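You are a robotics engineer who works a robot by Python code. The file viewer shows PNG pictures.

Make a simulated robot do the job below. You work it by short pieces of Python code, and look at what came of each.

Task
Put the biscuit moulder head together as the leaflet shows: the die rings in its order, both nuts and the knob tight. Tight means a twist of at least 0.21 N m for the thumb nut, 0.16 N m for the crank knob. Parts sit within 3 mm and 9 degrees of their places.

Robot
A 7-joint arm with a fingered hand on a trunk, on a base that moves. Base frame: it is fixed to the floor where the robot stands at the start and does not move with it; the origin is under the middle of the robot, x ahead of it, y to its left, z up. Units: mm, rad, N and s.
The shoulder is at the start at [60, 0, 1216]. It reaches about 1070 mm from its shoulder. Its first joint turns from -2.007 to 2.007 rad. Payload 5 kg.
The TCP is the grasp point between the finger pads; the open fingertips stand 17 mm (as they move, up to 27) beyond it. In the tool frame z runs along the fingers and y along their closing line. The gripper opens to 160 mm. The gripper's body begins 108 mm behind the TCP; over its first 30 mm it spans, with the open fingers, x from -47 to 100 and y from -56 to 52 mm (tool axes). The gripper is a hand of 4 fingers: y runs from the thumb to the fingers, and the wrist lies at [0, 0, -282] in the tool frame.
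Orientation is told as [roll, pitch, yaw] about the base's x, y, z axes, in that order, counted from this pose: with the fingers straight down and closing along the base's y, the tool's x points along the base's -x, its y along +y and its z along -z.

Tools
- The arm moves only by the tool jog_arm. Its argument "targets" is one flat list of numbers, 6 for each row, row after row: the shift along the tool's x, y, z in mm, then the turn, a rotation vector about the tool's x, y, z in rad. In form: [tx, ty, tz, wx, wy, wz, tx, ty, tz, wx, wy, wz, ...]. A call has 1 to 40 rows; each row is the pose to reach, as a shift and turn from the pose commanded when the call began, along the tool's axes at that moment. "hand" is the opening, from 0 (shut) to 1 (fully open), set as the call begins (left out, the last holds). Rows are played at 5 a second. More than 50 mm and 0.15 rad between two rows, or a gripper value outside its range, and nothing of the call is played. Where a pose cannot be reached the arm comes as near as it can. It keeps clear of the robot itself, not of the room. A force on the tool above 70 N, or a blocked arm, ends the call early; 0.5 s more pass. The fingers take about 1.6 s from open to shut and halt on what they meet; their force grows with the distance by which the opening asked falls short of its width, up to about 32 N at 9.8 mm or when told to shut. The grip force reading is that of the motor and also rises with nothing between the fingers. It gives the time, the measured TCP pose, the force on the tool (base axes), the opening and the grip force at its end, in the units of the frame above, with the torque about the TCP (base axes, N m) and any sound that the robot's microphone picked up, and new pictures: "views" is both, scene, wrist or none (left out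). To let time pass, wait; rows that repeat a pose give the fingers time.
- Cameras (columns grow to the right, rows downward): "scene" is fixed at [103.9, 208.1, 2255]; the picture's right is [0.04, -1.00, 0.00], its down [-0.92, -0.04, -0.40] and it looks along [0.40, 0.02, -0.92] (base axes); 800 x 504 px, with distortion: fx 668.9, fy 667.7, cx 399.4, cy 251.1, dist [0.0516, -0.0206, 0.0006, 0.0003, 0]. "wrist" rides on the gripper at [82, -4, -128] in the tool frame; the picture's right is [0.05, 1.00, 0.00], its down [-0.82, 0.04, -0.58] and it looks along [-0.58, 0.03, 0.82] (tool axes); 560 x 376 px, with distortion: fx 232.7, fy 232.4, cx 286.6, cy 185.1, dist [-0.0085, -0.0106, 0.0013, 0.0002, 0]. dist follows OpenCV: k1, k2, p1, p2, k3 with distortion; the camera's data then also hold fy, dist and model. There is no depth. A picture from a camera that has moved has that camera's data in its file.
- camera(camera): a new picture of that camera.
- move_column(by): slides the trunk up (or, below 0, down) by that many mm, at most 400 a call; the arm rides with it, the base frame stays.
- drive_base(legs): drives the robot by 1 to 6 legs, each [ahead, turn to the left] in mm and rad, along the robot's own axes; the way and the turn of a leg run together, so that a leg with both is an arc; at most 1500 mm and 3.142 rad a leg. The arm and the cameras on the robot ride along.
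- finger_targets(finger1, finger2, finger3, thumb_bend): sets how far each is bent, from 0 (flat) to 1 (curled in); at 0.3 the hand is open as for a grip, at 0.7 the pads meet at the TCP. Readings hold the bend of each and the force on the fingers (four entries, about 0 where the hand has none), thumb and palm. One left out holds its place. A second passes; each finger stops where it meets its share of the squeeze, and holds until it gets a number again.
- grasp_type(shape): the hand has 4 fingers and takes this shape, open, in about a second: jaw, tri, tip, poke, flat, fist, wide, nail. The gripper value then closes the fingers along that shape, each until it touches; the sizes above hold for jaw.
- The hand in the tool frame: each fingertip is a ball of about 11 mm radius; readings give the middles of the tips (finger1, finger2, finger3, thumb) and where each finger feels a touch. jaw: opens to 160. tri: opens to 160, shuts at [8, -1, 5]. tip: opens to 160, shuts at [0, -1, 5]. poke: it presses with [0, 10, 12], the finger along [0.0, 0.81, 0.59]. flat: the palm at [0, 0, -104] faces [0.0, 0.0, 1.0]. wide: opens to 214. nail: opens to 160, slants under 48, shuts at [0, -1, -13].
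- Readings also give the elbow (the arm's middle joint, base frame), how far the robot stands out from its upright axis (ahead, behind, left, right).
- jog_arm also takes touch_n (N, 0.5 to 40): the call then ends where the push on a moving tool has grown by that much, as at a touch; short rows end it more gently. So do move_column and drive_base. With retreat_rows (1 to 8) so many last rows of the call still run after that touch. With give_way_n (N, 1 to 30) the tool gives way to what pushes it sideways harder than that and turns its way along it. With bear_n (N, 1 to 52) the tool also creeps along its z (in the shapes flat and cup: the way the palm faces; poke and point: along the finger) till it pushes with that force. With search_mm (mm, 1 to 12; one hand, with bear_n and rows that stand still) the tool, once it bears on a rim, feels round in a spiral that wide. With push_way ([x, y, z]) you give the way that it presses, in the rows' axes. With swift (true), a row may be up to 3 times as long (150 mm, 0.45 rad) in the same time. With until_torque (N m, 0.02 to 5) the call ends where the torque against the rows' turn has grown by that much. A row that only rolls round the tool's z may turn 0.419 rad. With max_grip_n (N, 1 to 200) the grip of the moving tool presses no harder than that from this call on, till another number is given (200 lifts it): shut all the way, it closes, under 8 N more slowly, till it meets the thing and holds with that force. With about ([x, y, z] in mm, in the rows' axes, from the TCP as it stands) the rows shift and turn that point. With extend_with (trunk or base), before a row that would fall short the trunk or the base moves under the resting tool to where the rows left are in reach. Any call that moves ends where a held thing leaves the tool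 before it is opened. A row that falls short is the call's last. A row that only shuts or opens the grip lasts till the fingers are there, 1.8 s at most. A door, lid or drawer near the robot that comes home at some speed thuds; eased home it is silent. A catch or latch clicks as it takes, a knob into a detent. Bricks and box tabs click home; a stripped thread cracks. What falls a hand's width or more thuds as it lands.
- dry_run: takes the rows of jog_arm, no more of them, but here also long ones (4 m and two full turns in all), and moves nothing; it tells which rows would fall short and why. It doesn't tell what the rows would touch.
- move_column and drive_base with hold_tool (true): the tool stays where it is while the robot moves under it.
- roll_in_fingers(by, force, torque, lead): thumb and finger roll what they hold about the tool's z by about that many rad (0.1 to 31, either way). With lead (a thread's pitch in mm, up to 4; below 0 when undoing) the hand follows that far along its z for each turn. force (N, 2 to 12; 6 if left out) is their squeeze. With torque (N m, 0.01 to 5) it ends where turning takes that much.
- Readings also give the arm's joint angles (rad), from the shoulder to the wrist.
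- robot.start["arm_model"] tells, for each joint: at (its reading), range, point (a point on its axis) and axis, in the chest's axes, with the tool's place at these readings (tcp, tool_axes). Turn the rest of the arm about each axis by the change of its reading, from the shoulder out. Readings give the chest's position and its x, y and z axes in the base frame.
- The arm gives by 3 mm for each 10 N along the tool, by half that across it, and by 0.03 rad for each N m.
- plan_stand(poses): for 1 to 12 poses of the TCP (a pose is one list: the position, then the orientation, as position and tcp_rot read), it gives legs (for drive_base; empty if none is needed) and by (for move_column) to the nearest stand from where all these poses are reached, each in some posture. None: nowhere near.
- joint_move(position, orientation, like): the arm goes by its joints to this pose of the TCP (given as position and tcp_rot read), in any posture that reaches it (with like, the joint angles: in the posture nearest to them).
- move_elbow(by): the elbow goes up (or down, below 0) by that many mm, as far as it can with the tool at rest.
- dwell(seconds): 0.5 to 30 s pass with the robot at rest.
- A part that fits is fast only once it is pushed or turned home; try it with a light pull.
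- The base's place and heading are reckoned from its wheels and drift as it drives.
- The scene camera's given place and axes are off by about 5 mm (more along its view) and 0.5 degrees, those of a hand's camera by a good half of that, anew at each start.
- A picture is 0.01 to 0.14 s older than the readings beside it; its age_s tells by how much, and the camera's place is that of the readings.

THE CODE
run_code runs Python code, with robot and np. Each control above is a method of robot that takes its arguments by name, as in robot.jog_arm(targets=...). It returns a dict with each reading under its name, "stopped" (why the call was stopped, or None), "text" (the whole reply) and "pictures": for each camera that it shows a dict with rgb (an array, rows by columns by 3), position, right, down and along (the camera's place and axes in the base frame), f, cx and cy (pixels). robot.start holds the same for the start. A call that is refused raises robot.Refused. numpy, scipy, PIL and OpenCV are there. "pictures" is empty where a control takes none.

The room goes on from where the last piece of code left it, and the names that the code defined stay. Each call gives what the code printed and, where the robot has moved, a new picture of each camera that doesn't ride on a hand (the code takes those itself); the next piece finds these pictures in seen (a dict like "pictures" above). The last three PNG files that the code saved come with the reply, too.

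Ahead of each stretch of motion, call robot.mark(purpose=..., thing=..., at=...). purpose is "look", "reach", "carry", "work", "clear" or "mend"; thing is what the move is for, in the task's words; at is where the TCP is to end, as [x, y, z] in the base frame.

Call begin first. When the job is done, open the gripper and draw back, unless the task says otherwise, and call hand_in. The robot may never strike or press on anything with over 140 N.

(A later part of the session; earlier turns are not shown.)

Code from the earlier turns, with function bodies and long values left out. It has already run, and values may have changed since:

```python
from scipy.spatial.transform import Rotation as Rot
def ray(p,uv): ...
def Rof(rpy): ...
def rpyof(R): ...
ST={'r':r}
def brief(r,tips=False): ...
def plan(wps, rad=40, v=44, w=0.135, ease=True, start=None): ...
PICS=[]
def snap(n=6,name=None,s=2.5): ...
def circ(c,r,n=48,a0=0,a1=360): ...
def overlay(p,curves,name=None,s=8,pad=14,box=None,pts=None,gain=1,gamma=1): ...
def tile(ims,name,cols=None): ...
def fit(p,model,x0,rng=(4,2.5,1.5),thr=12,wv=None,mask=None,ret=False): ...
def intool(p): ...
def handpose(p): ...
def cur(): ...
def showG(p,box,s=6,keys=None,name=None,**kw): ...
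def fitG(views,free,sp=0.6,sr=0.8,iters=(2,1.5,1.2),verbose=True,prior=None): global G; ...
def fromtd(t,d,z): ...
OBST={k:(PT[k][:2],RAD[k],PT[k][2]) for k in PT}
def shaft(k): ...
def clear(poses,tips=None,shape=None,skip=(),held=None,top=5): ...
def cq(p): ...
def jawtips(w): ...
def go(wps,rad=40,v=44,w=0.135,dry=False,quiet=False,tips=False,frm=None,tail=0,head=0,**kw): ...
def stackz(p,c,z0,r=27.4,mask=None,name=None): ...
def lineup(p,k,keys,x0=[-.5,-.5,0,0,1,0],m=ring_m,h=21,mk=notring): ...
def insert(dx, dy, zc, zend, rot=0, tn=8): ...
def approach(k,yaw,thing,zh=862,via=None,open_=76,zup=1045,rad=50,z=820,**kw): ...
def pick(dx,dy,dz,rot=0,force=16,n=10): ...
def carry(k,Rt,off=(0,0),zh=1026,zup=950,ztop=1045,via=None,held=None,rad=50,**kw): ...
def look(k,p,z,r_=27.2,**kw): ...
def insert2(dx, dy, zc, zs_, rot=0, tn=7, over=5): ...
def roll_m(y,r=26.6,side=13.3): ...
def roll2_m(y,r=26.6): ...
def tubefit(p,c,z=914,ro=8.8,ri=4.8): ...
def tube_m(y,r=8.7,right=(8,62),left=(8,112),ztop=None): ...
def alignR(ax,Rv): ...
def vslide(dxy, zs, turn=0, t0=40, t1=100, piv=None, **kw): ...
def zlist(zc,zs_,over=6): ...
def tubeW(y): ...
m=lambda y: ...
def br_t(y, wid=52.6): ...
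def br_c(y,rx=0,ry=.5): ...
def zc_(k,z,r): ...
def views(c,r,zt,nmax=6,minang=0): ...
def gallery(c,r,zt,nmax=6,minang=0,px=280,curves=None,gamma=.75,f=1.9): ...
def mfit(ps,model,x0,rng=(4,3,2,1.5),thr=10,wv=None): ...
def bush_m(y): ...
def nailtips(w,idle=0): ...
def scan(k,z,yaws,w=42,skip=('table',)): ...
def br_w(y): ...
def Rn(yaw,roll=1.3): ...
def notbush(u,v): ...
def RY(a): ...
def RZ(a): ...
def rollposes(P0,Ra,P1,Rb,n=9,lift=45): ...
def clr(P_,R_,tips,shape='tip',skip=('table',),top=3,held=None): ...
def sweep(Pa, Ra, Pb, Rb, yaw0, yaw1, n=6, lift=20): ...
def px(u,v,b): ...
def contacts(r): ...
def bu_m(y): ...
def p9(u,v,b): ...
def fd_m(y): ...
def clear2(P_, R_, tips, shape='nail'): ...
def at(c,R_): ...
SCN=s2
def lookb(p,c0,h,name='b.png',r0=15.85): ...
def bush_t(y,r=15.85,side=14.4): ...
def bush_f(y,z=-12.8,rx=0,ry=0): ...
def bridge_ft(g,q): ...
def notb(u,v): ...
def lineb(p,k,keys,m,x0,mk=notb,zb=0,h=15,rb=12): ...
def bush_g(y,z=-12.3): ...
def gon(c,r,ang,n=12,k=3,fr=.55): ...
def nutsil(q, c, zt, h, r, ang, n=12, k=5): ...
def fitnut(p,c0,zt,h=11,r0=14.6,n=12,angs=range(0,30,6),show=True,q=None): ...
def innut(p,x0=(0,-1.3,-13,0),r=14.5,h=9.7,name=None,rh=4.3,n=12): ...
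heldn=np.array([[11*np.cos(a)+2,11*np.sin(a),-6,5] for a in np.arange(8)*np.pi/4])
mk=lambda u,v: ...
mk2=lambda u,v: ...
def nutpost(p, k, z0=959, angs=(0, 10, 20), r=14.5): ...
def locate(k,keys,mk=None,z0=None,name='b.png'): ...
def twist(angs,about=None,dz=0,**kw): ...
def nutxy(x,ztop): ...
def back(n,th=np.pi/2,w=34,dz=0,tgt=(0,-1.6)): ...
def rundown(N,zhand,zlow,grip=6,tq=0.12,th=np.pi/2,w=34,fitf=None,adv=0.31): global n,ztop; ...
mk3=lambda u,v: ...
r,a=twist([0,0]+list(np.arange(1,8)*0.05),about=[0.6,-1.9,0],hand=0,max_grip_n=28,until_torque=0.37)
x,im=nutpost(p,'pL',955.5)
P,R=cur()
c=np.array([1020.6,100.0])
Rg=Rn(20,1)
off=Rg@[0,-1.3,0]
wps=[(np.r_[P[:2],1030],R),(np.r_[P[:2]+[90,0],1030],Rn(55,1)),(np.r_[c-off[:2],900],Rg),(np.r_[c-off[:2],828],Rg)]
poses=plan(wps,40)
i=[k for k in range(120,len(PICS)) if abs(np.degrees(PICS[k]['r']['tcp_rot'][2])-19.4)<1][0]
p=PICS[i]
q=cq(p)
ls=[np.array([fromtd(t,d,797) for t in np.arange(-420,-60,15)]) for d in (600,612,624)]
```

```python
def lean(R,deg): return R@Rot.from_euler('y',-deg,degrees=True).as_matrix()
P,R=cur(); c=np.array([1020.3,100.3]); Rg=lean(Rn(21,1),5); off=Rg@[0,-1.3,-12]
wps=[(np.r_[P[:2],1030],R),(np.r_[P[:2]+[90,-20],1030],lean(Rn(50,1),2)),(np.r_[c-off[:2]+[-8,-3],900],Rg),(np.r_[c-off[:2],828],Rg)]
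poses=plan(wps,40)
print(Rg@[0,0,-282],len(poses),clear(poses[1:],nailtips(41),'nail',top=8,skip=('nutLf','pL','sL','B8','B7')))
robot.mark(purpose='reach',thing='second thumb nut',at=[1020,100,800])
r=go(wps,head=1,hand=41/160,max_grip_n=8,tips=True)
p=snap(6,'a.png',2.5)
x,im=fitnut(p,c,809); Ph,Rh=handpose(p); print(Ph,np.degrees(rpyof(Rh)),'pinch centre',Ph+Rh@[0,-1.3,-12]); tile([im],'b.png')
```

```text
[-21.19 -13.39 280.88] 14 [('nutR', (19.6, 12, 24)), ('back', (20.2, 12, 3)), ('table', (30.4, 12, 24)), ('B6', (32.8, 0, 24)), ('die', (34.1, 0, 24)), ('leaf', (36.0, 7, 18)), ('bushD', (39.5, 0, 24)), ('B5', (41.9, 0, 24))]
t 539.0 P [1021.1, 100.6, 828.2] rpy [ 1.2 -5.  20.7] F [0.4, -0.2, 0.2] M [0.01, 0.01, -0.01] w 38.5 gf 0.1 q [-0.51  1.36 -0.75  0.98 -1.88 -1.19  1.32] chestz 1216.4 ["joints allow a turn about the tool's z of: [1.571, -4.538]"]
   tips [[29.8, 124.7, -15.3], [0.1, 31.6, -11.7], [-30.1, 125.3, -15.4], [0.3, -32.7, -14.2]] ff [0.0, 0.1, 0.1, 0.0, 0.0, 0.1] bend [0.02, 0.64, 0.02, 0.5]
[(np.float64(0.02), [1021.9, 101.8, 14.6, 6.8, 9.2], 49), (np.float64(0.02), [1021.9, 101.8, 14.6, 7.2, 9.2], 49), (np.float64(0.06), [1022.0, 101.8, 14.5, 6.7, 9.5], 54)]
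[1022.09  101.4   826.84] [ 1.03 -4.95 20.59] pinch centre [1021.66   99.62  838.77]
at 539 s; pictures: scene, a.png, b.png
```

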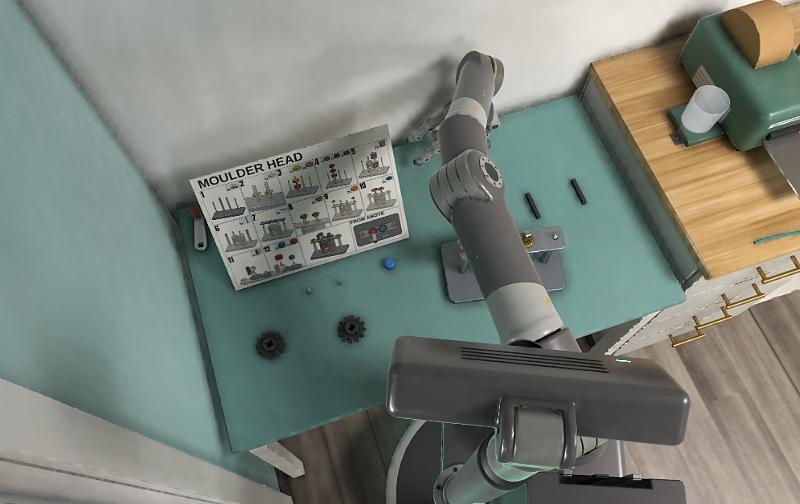

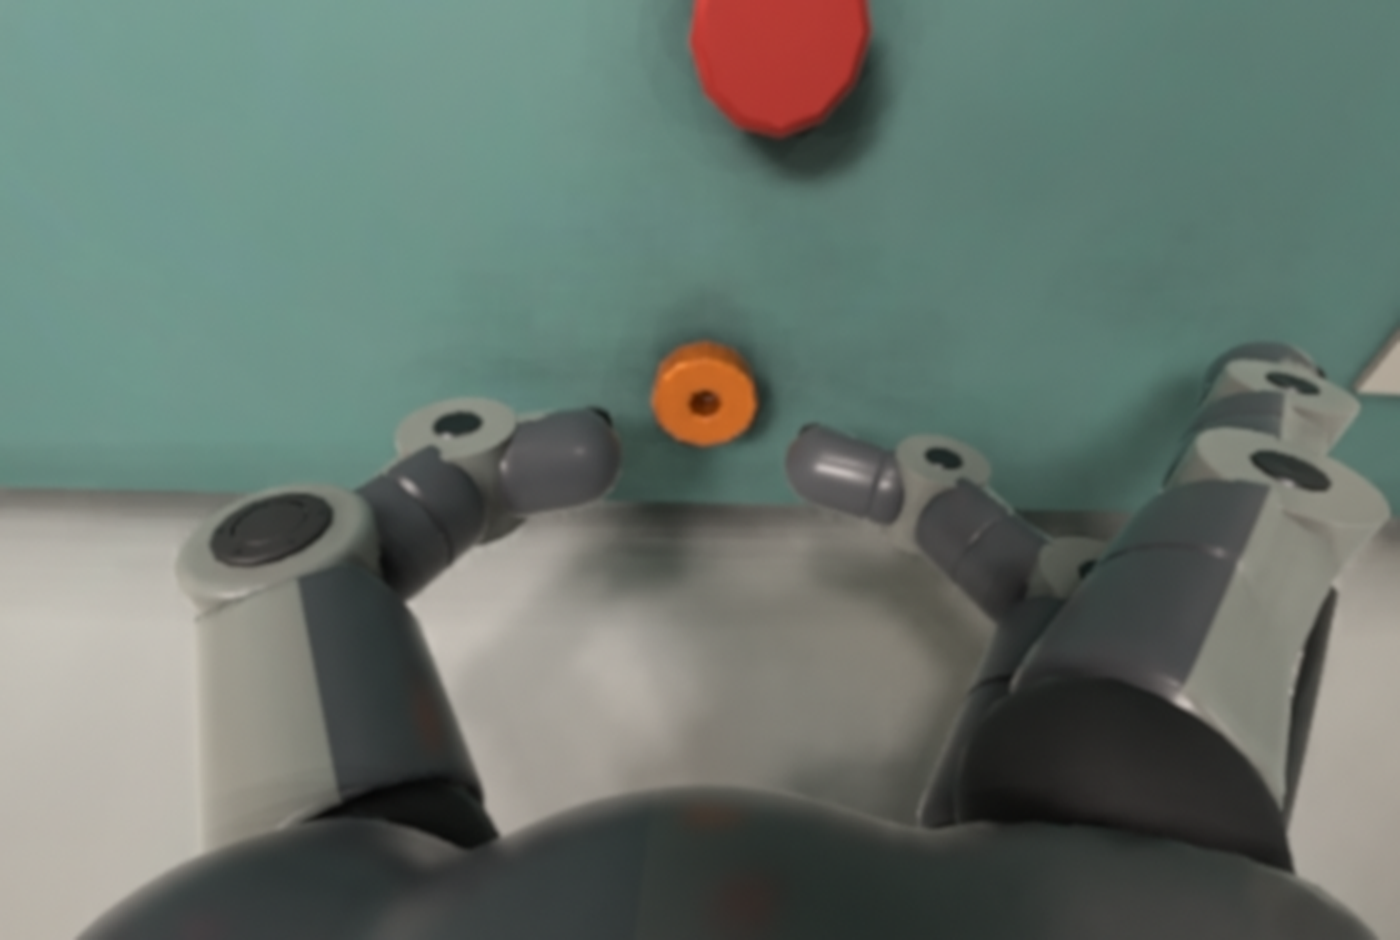

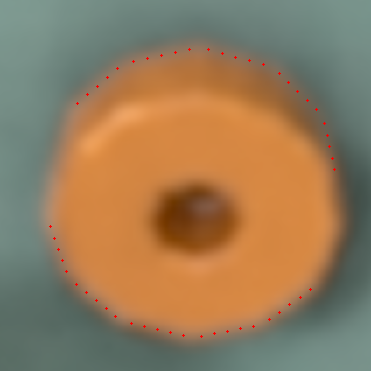

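```python
dxy=x[:2]-(Ph+Rh@[0,-1.3,-12])[:2]
r=vslide(dxy,[6,12,18,22,25,26,27,28,29,30,31,32,33],turn=11.5,t0=0,t1=18,piv=[0,-1.3,-12],touch_n=2.5); brief(r,True); contacts(r)
p=snap(6,'a.png',2.5); x,im=fitnut(p,c,809,angs=(7,)); Ph,Rh=handpose(p); print(Ph,'nut in tool',Rh.T@(np.r_[x[:2],809]-Ph))
```

```text
t 542.1 P [1022.3, 103.9, 799.8] rpy [ 1.  -4.8 31.9] F [0.3, -0.5, 0.5] M [0.0, 0.0, 0.01] w 40.2 gf 0.2 q [-0.49  1.41 -0.73  0.92 -1.88 -1.18  1.13] chestz 1216.3 ['touch: [-, [5.6, 24.6, -1.4], -, -]', "joints allow a turn about the tool's z of: [1.92, -4.363]", "stopped in row 12: the force on the tool changed by as much as was asked; the commanded pose now lies on the row's line, as far along as the tool got"]
   tips [[29.8, 124.7, -15.3], [0.1, 31.6, -11.7], [-30.1, 125.3, -15.4], [0.3, -32.7, -14.2]] ff [0.1, 0.6, 0.0, 0.0, 0.3, 0.0] bend [0.02, 0.64, 0.02, 0.5]
  finger 1 offset [ -0.32  -8.22 -10.85] down deg 53 at [1004.46  121.74  801.17]
[(np.float64(0.1), [1022.5, 102.1, 14.7, 6.8, 9.2], 55)]
[1022.2   103.91  798.8 ] nut in tool [ -0.21  -1.54 -10.24]
at 542 s; pictures: scene, a.png
```

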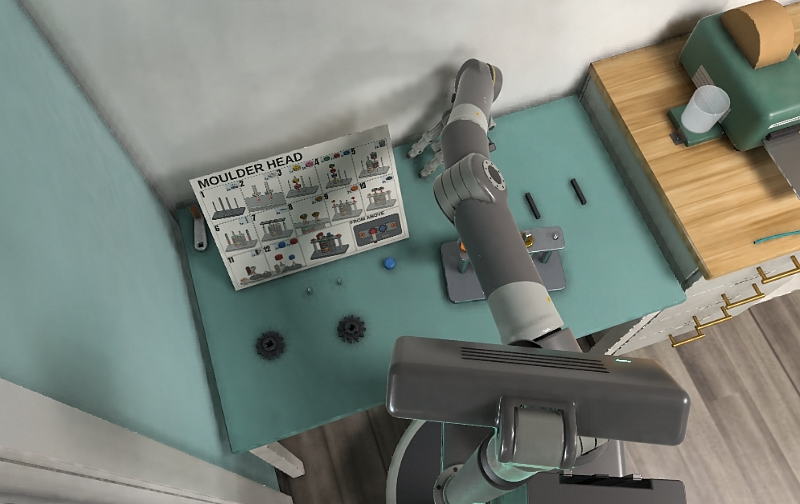

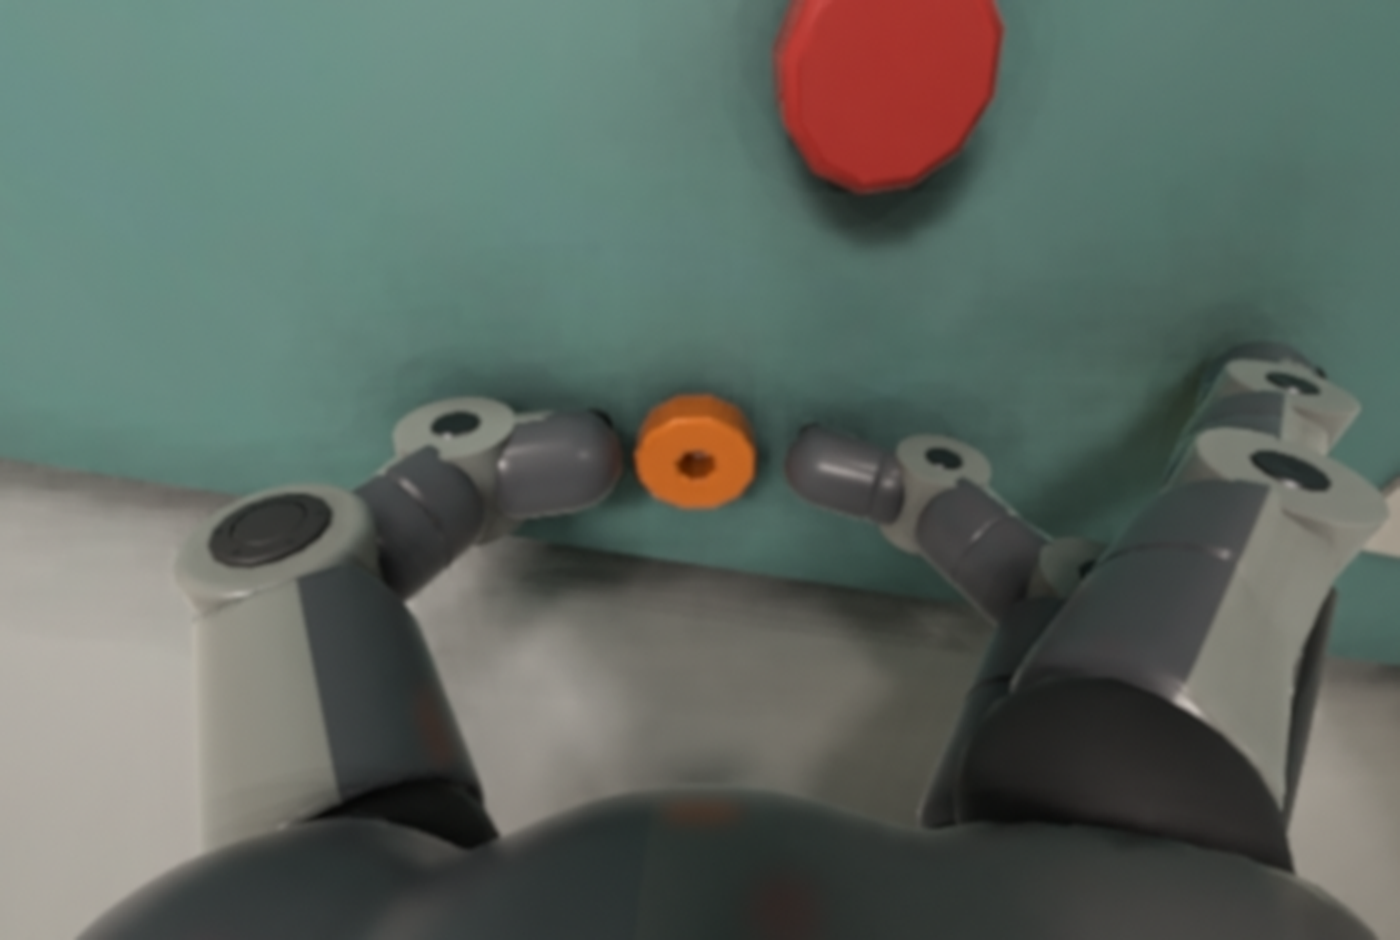

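```python
r=vslide([0,0],[.8]*6,hand=0,max_grip_n=8); brief(r,True); contacts(r)
p=snap(6); x0,i0=innut(p,(0,-1.3,-13,-3)); tile([i0],'b.png')
```

```text
t 543.8 P [1020.0, 106.0, 799.1] rpy [ 1.7 -4.7 31.9] F [-0.8, 2.3, 4.6] M [0.41, 0.26, 0.0] w 24.1 gf 8.0 q [-0.48  1.41 -0.72  0.92 -1.88 -1.19  1.13] chestz 1216.4 ['mean force: [-0.09, 0.28, 2.45]', 'touch: [[31.1, 117.2, -0.4], [0.2, 13.5, -12.5], [-30.2, 110.3, 4.8], [1.3, -16.5, -14.3]]', "joints allow a turn about the tool's z of: [1.92, -4.363]"]
   tips [[29.6, 117.1, -8.2], [-0.2, 21.3, -12.4], [-30.2, 111.4, -3.2], [0.1, -27.0, -13.2]] ff [2.6, 6.4, 1.8, 0.0, 6.6, 0.0] bend [0.08, 0.7, 0.14, 0.53]
  finger 0 offset [-0.9  -0.18 -7.89] down deg 83 at [931.5  188.88 800.34]
  finger 1 offset [ 3.79 -6.83 -0.16] down deg 1 at [1011.99  116.48  811.93]
  finger 2 offset [ 1.02 -0.39 -8.  ] down deg 82 at [987.3  215.69 799.98]
  finger 3 offset [-6.64  8.19  1.3 ] down deg -7 at [1026.88   90.36  812.76]
in hand [  1.38  -1.27 -12.11  -2.39   7.97   4.35] 0.11 64
at 544 s; pictures: scene, b.png
```

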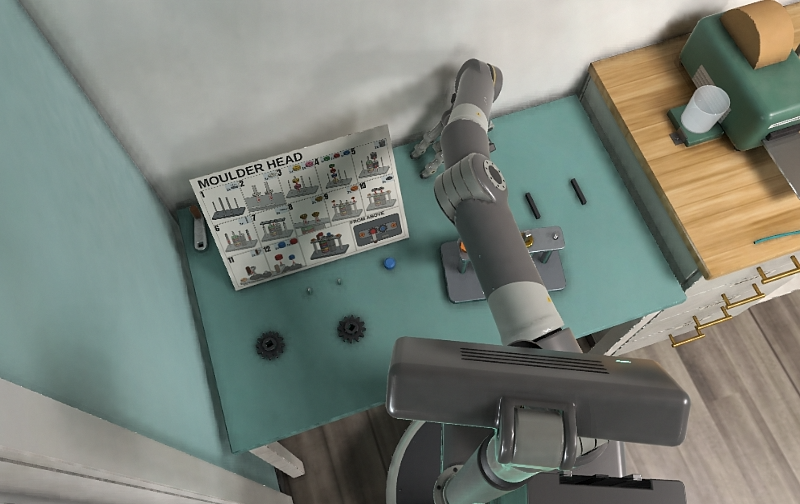

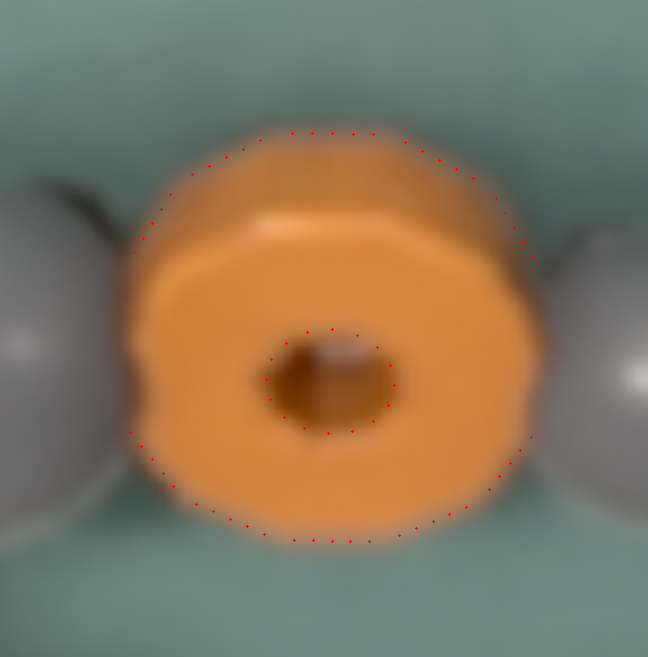

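```python
def innutw(p,x0,r=14.5,h=9.0,rh=4.3,name=None,tilt=None):
    # nut model tilted in the hand (x0: x,y,z,rz); tilt=(rx,ry) deg fixed, from the grip
    t=intool(p); Rt=Rot.from_rotvec(np.radians([tilt[0],tilt[1],0]))
    X0,T0=gon([0,0,0],r,x0[3],12,5,.7); N=np.c_[T0[:,1],-T0[:,0]]; near=N[:,0]>0; keep=np.abs(N[:,0])>.45
    def m(y):
        X,T=gon([0,0,0],r,y[3],12,5,.7); X[near,2]+=y[4]; a=circ([0,0,-.6],y[5],16)
        return Rt.apply(np.vstack([X[keep],a[0]]))+y[:3],Rt.apply(np.vstack([T[keep],a[1]]))
    x,res,k=fit(t,m,[*x0,h,rh],rng=(4,2.5,1.5,1.2),thr=8); print('in hand',np.round(x,2),round(res,2),k)
    return x,overlay(t,[m(x)[0]],name,9,pad=14,gamma=.7)
v=Rof(ST['r']['tcp_rot']).T@[0,0,-1]; tl=np.degrees([-np.arcsin(v[1]),np.arcsin(v[0])]); print(v,tl)
x0,i0=innutw(p,(1.4,-1.3,-13,-2),tilt=tl)
robot.mark(purpose='carry',thing='second thumb nut',at=[712,-93,950])
OBST.pop('nutR',None)
r=vslide([-1,-.4],[-3,-9,-20]); brief(r,True); contacts(r)
p=snap(6); x1,i1=innutw(p,(1.4,-1.3,-13,-2),tilt=tl); tile([i0,i1],'b.png')
```

```text
[ 0.08 -0.03  1.  ] [1.66 4.7 ]
in hand [  2.78  -1.11 -14.64  -2.6    7.78   4.3 ] 0.12 61
t 544.9 P [1020.1, 102.8, 818.0] rpy [ 1. -5. 32.] F [0.3, 0.2, -0.1] M [0.02, 0.0, 0.01] w 23.9 gf 8.6 q [-0.5   1.37 -0.73  0.97 -1.88 -1.19  1.12] chestz 1216.3 ['touch: [-, [0.2, 12.5, -12.4], -, [1.3, -15.4, -13.7]]', "joints allow a turn about the tool's z of: [1.92, -4.363]"]
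   tips [[29.6, 97.6, 3.2], [-0.2, 21.3, -12.4], [-31.0, 94.7, 4.2], [0.2, -25.5, -13.7]] ff [0.0, 6.9, 0.0, 0.0, 6.9, 0.0] bend [0.24, 0.7, 0.27, 0.53]
  finger 1 offset [ 4.34 -7.66 -0.18] down deg 1 at [1012.49  112.53  830.55]
  finger 3 offset [-6.3   7.97  0.08] down deg 0 at [1026.3    88.24  831.27]
in hand [  2.73  -1.01 -14.73  -1.77   8.04   4.2 ] 0.18 63
at 545 s; pictures: scene, b.png
```

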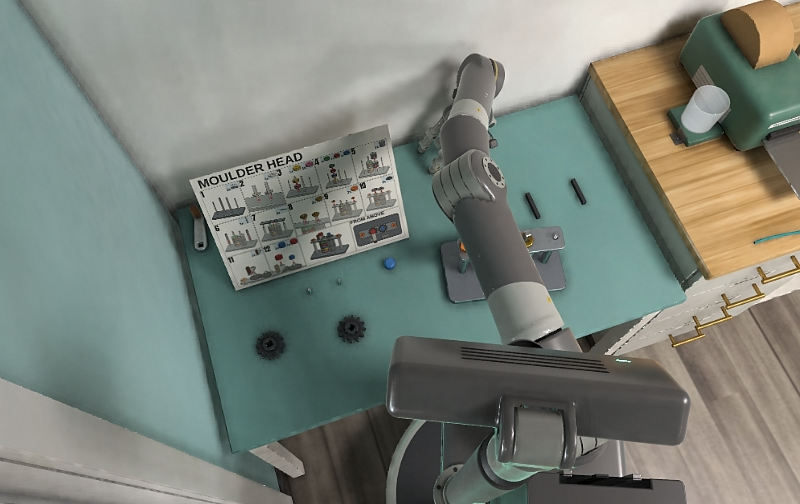

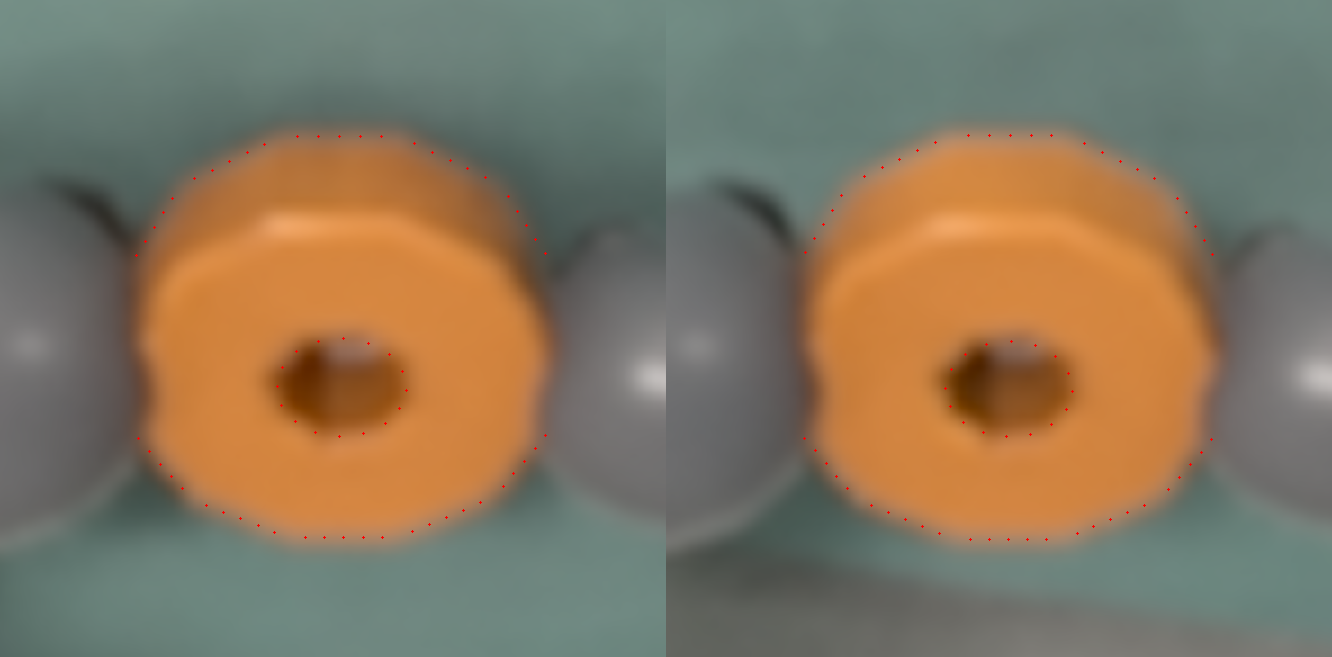

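```python
P,R=cur(); Rg=lean(Rn(100,1.3),4.8); c=shaft('pR')[:2]; nb=np.array([2.5,-1.4,-0.6]); off=Rg@nb
wps=[(np.r_[P[:2]+[-15,-6],890],R),(np.r_[c-off[:2]+[70,5],1018],Rg),(np.r_[c-off[:2],1018],Rg),(np.r_[c-off[:2],990],Rg)]
poses=plan(wps,40,v=40)
print(len(poses),clear(poses,held=heldn,skip=('table',),top=6))
print(clr(np.r_[c-off[:2],947],Rg,ST['r']['fingertips'],'nail',skip=('table','pR','sR','B0','B1'),top=5))
r=go(wps,v=40,tips=True); contacts(r)
p=snap(6,'a.png',2.5); x1,i1=innutw(p,(1.4,-1.3,-13,-2),tilt=tl); tile([i1,showG(p,[170,60,400,300],3.6,keys=['Ftop','bF','PRtop','lFEED','plate','bridge'])],'b.png')
```

```text
15 [('feed', (5.9, 10, 18)), ('back', (21.0, 0, 3)), ('pR', (21.7, 9, 6)), ('B1', (23.9, 8, 6)), ('B2', (23.9, 8, 6)), ('B0', (27.5, 9, 6))]
[('B2', 20.4, 12), ('fstack', 36.3, 12), ('B3', 38.8, 12), ('bushF', 40.9, 12), ('feed', 48.8, 12)]
t 548.3 P [707.0, -88.6, 992.1] rpy [ 1.6 -5.  99.6] F [0.3, 0.3, -0.8] M [-0.01, 0.0, -0.02] w 23.8 gf 8.5 q [-0.63  0.52 -0.92  2.17 -2.21 -0.96 -0.66] chestz 1216.4 ['touch: [-, [0.2, 13.3, -12.8], -, [0.0, -16.0, -14.0]]', "joints allow a turn about the tool's z of: [3.84, -2.793]"]
   tips [[30.1, 94.6, 5.1], [-0.2, 21.3, -12.4], [-30.1, 95.4, 4.0], [0.2, -25.5, -13.7]] ff [0.0, 6.6, 0.0, 0.1, 6.7, 0.1] bend [0.26, 0.7, 0.27, 0.53]
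  finger 1 offset [7.96 0.93 0.14] down deg -1 at [ 694.47  -92.1  1005.2 ]
  finger 3 offset [-9.38 -1.44  0.58] down deg -4 at [ 723.35  -87.03 1005.59]
in hand [  1.26  -1.04 -13.01  -0.72   8.55   4.22] 0.18 64
at 548 s; pictures: scene, a.png, b.png
```

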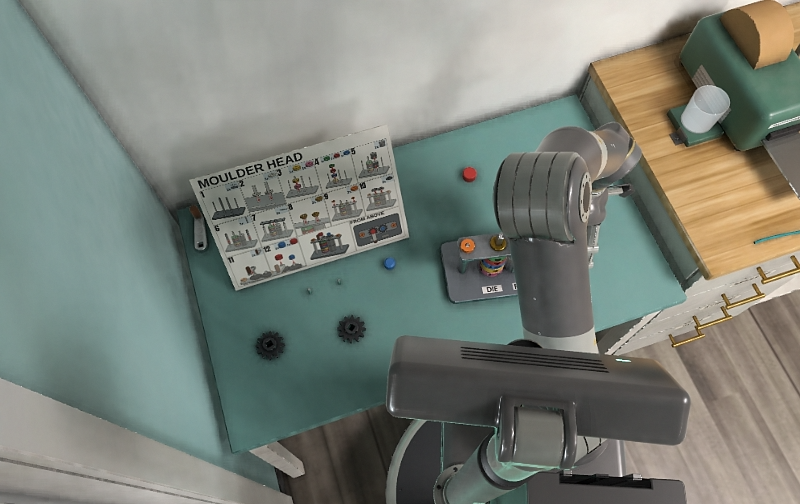

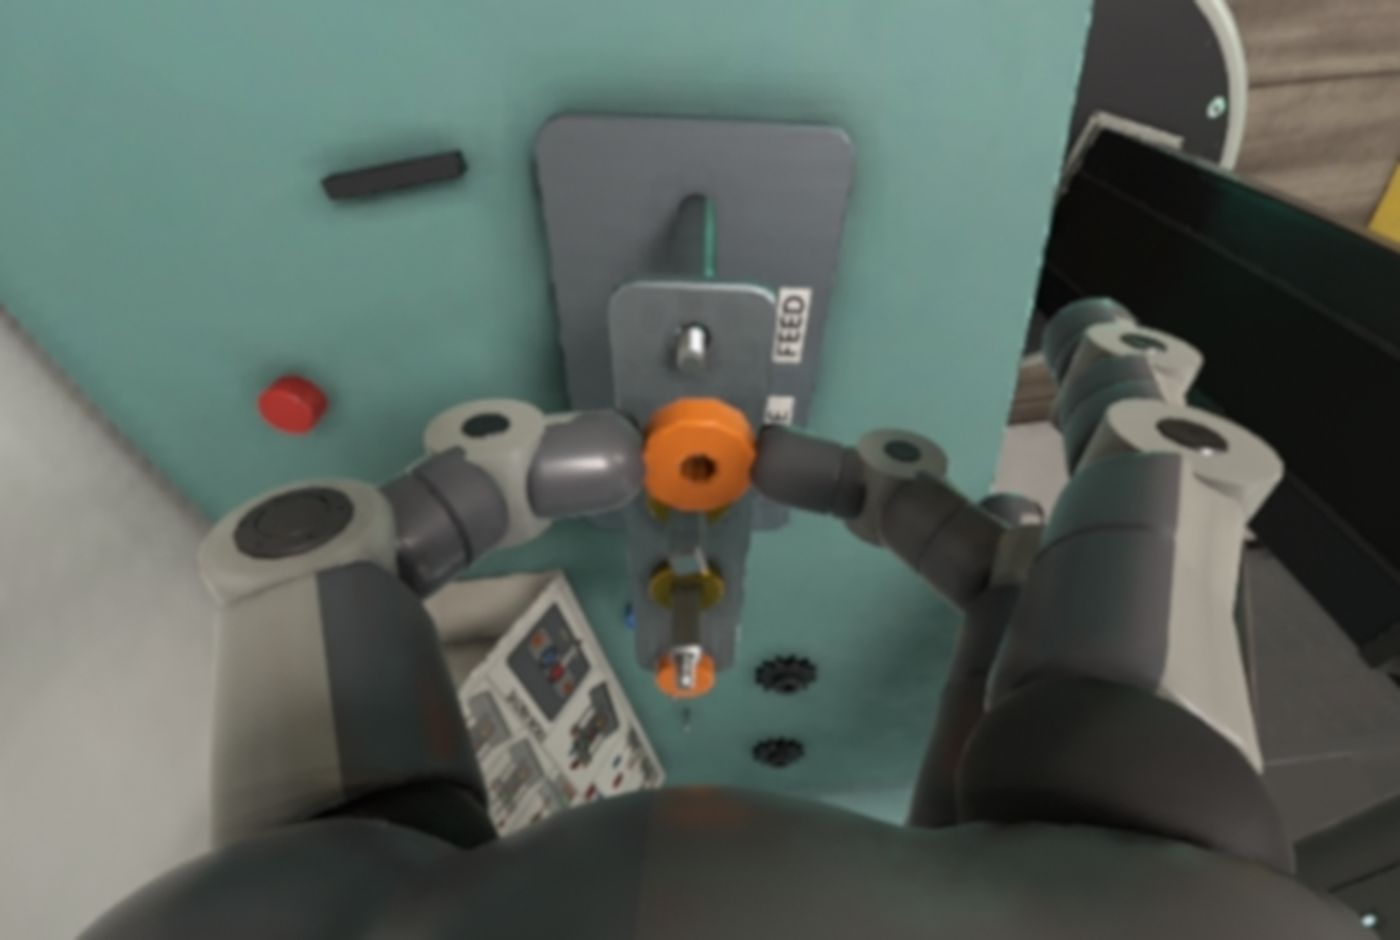

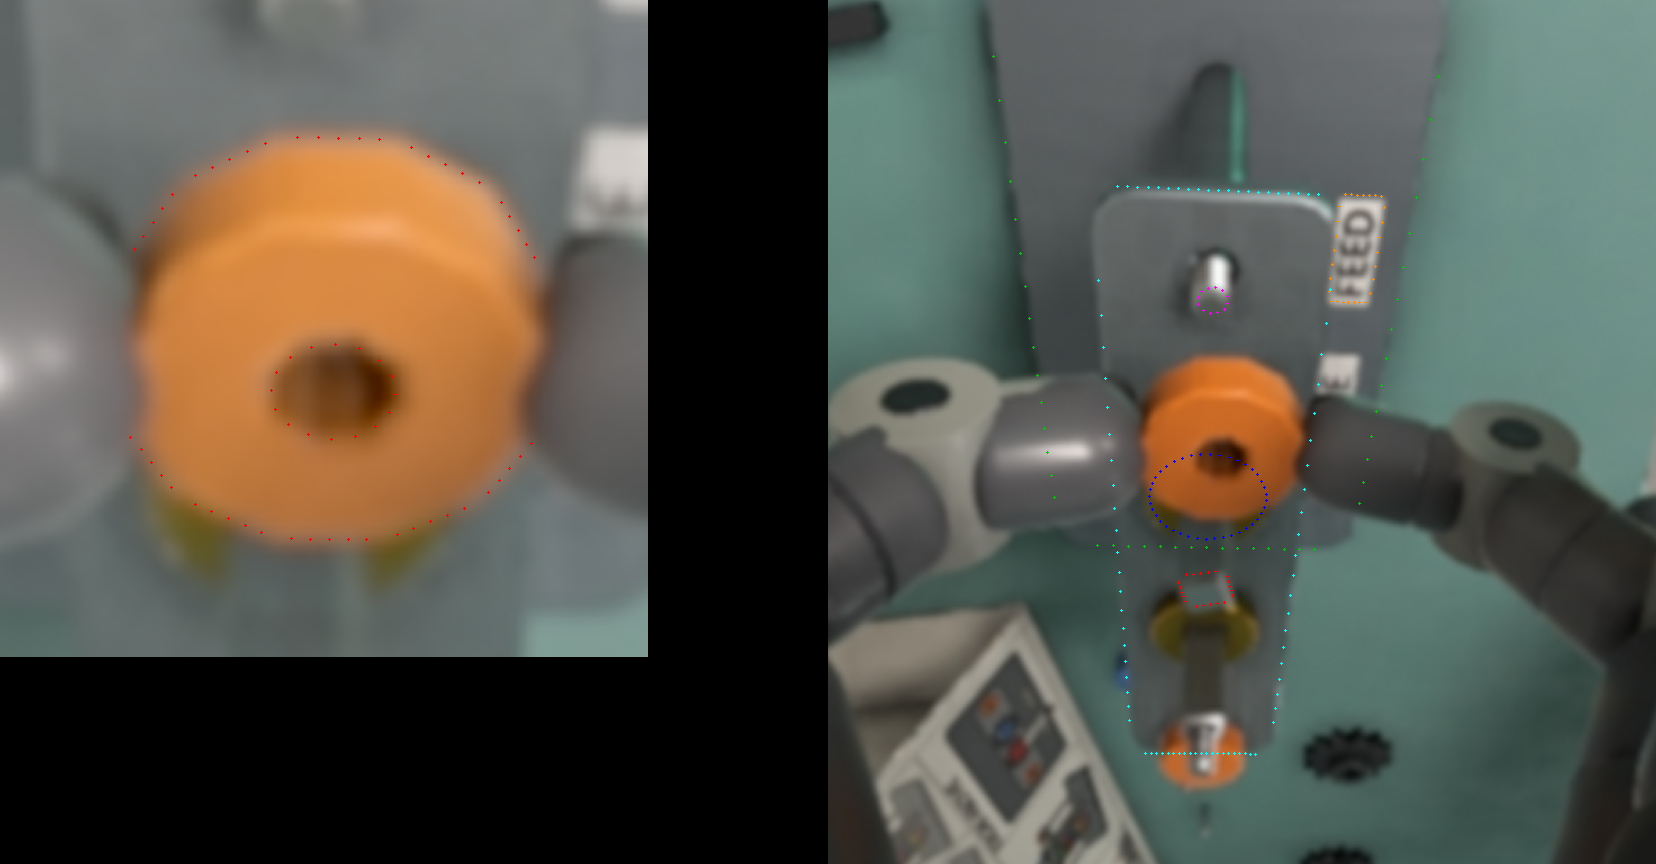

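```python
p=PICS[-1]
mkR=lambda u,v:(v<155)
fitG([(p,['lFEED','plate','bridge','PRtop'],mkR)],[],sp=1.5,sr=1.5,iters=(3,2,1.5,1.2))
Ph,Rh=handpose(p); nb=nutxy(x1,ST['r']['position'][2]+12.6)+12*v; print(nb)
print(Ph,np.degrees(rpyof(Rh)),'post in tool',Rh.T@(shaft('pR')-Ph)); dxy=(shaft('pR')-(Ph+Rh@nb))[:2]; print(dxy)
showG(p,[235,100,335,170],12,keys=['PRtop','lFEED','plate','bridge'],name='b.png',gamma=.8)
```

```text
{}
dv [-2.43 -0.13  1.75 -5.08 -8.35 -0.52] sd [0.51 0.36 0.48]
[('lFEED', 28, 0.4), ('plate', 25, 0.6), ('bridge', 23, 0.4), ('PRtop', 6, 0.9)]
[ 1.95 -1.39 -0.65]
[706.06 -88.55 992.17] [ 1.07 -4.67 99.63] post in tool [ 8.2  -5.47 33.63]
[ 3.97 -2.81]
at 548 s; pictures: b.png
```

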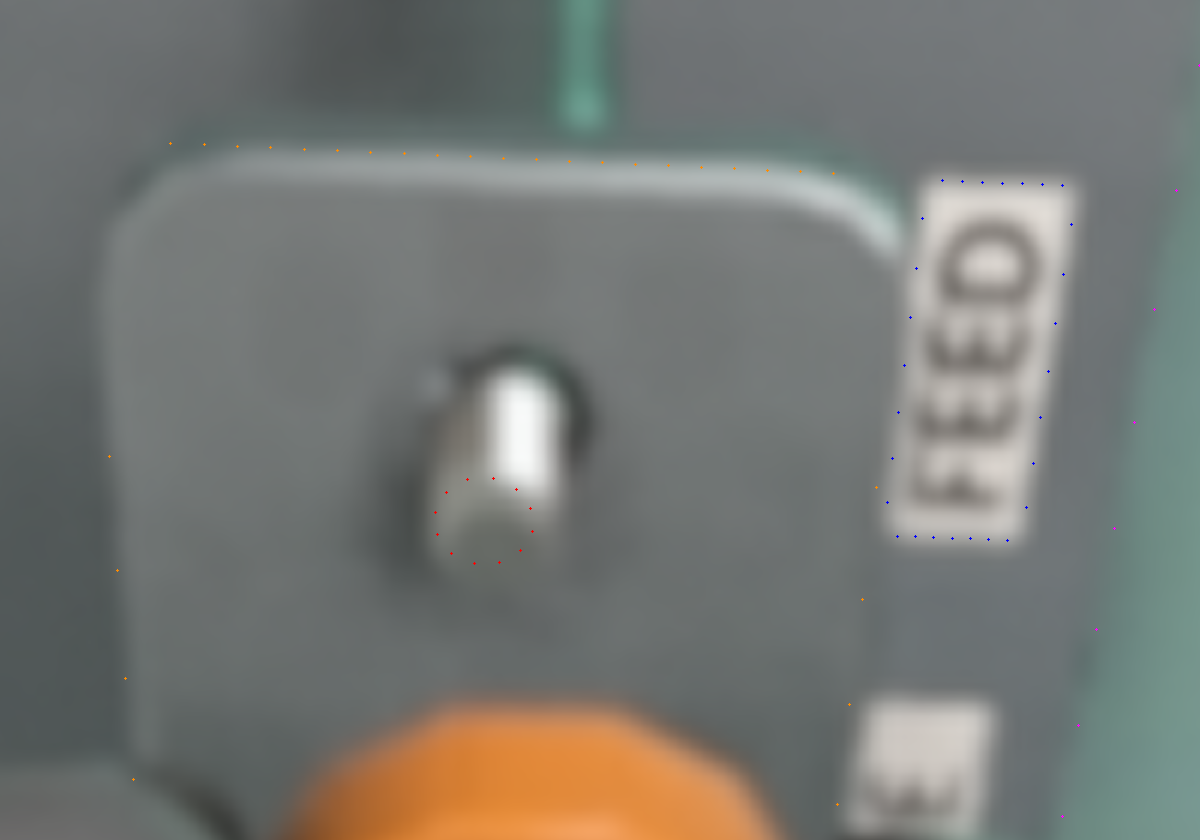

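```python
t=intool(p); Rm=Rof(ST['r']['tcp_rot']); d=ray(t,[275.75,144.5])
for dep in (31,32,33.5):
    s=(-dep-(Rm@t['position'])[2])/(Rm@d)[2]; X=t['position']+s*d; print(dep,X,(Rm@(X-nb))[:2])
```

```text
31 [ 8.59 -4.64 30.24] [ 3.01 -3.44]
32 [ 8.1  -4.67 31.29] [ 2.91 -2.86]
33.5 [ 7.35 -4.71 32.86] [ 2.75 -1.99]
at 548 s; pictures: none, as the robot has not moved
```

```python
r=vslide([3.2,-2.7],[7,15,23,28,30,31.5,33,34.5,36,37.5,39,40,41,42,43,44,45,46],touch_n=3); brief(r,True); contacts(r)
p=snap(6); x1,i1=innutw(p,(1.4,-1.3,-13,-2),tilt=tl)
fitG([(p,['lFEED','plate','bridge'],mkR)],[],sp=1.5,sr=1.5,iters=(3,2,1.5,1.2))
Ph,Rh=handpose(p); print(Ph,np.degrees(rpyof(Rh)),'post in tool',Rh.T@(shaft('pR')-Ph))
tile([i1,showG(p,[200,80,370,260],4.5,keys=['PRtop','lFEED','plate','bridge'],gamma=.8)],'b.png')
```

```text
t 550.7 P [711.3, -91.2, 959.6] rpy [ 1.1 -5.  99.7] F [-1.2, -0.6, 2.0] M [-0.01, -0.02, 0.01] w 23.9 gf 8.2 q [-0.56  0.59 -0.85  2.17 -2.14 -0.9  -0.75] chestz 1216.3 ['touch: [-, [0.3, 13.8, -12.2], -, [-0.3, -15.9, -14.2]]', "joints allow a turn about the tool's z of: [3.84, -2.618]", "stopped in row 8: the force on the tool changed by as much as was asked; the commanded pose now lies on the row's line, as far along as the tool got"]
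   tips [[30.1, 94.6, 5.1], [-0.2, 21.3, -12.4], [-30.1, 95.4, 4.0], [-0.2, -26.0, -15.4]] ff [0.0, 8.2, 0.0, 0.1, 7.2, 0.0] bend [0.26, 0.7, 0.27, 0.53]
  finger 1 offset [ 7.47  0.8  -0.39] down deg 3 at [698.17 -94.85 972.  ]
  finger 3 offset [-10.01  -1.52  -0.99] down deg 6 at [727.4  -89.37 973.45]
in hand [  2.14  -0.87 -14.75  -0.57   8.24   4.27] 0.21 62
{}
dv [ 0.    0.43  1.14 -5.7  -0.86  0.22] sd [0.54 0.41 0.4 ]
[('lFEED', 17, 0.6), ('plate', 25, 0.4), ('bridge', 19, 0.3)]
[711.53 -91.01 959.82] [ 1.19 -4.66 99.75] post in tool [2.24 0.11 1.76]
at 551 s; pictures: scene, b.png
```

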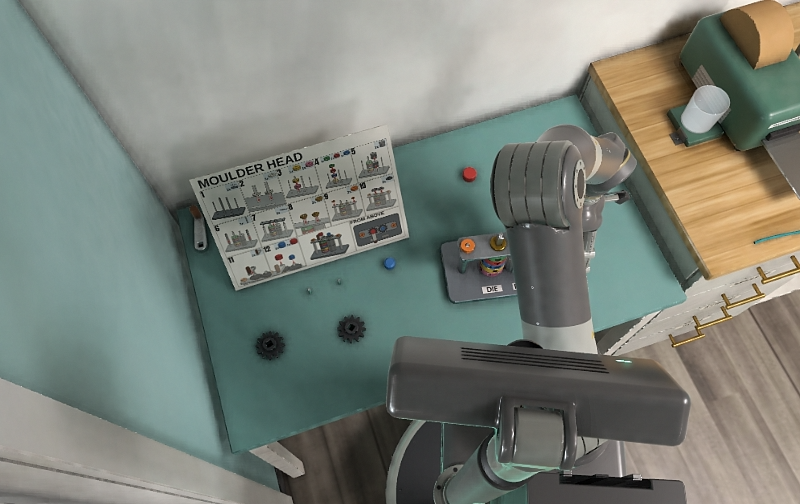

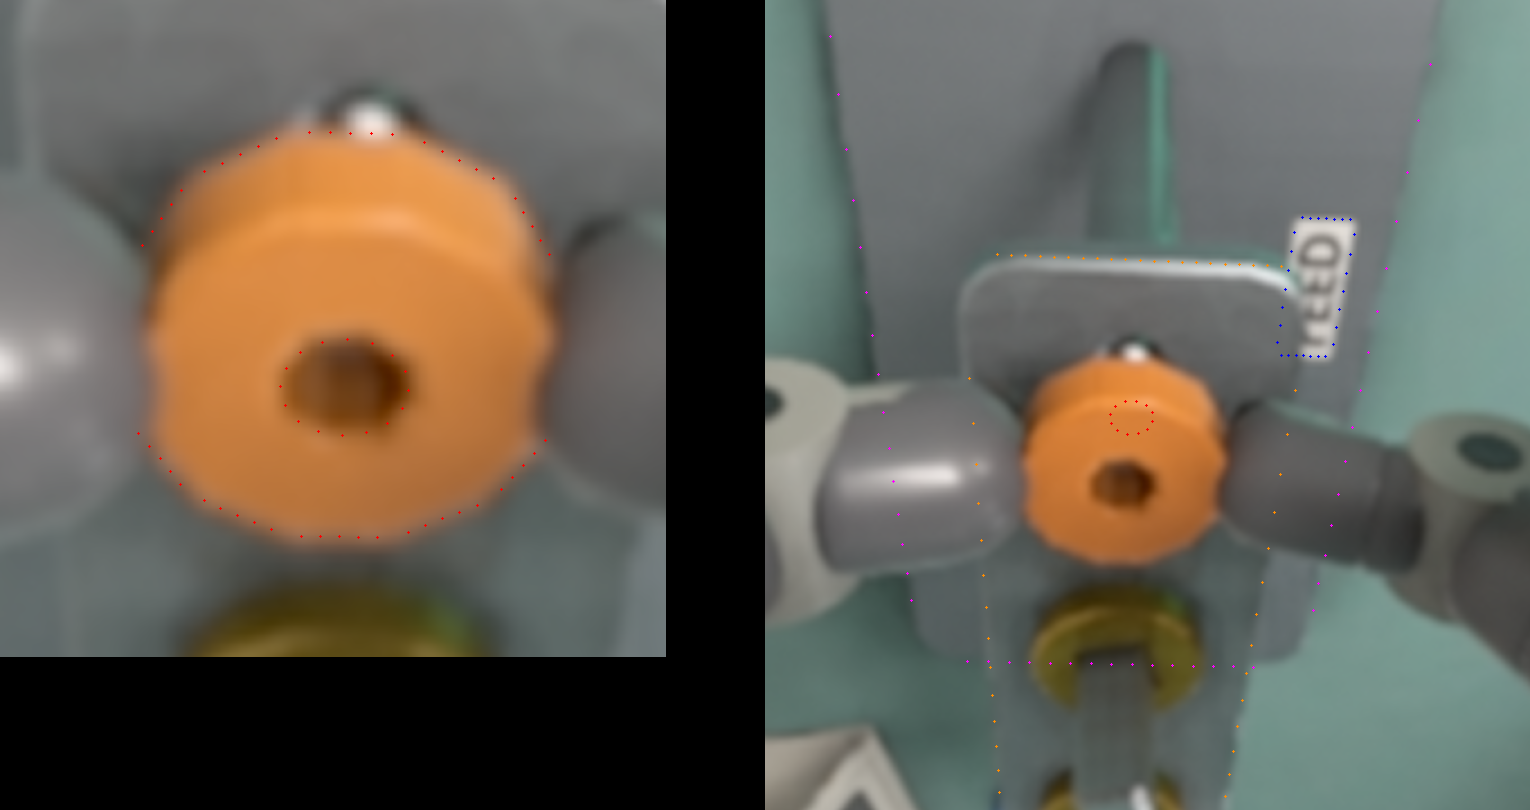

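```python
r=vslide([-1.6,-0.6],[-.3,0,1,2,3.5,5,6.5,8,9,10,11,12,13,14],touch_n=3.5); brief(r,True); contacts(r)
p=snap(6); x1,i1=innutw(p,(1.4,-1.3,-13,-2),tilt=tl)
fitG([(p,['lFEED','plate','bridge'],mkR)],[],sp=1.5,sr=1.5,iters=(3,2,1.5,1.2))
Ph,Rh=handpose(p); print(Ph,np.degrees(rpyof(Rh)),'post in tool',Rh.T@(shaft('pR')-Ph))
tile([i1,showG(p,[200,80,370,260],4.5,keys=['PRtop','lFEED','plate','bridge'],gamma=.8)],'b.png')
```

```text
t 553.9 P [710.1, -91.7, 949.3] rpy [ 1.1 -5.  99.7] F [0.1, 0.3, 0.9] M [0.06, 0.03, -0.02] w 23.9 gf 7.6 q [-0.55  0.6  -0.83  2.18 -2.12 -0.87 -0.78] chestz 1216.3 ['touch: [-, [0.1, 13.3, -12.1], -, [-0.3, -16.6, -13.7]]', "joints allow a turn about the tool's z of: [3.84, -2.618]", "stopped in row 13: the force on the tool changed by as much as was asked; the commanded pose now lies on the row's line, as far along as the tool got"]
   tips [[30.1, 94.6, 5.1], [-0.2, 21.3, -12.4], [-30.1, 95.4, 4.0], [-0.2, -26.0, -15.4]] ff [0.0, 8.6, 0.0, 0.1, 7.9, 0.0] bend [0.26, 0.71, 0.27, 0.53]
  finger 1 offset [ 7.92  1.09 -0.48] down deg 3 at [697.43 -95.06 961.61]
  finger 3 offset [-9.34 -1.36 -1.5 ] down deg 9 at [726.87 -89.71 962.64]
in hand [  2.28  -0.82 -14.88   0.21   8.1    4.22] 0.1 64
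{}
dv [ 0.37 -1.08 -1.27  3.36 -0.1   0.1 ] sd [0.48 0.48 0.48]
[('lFEED', 16, 0.5), ('plate', 23, 0.6), ('bridge', 19, 0.2)]
[710.33 -91.56 947.58] [ 1.1  -5.19 99.68] post in tool [  0.8   -0.94 -10.44]
at 554 s; pictures: scene, b.png
```

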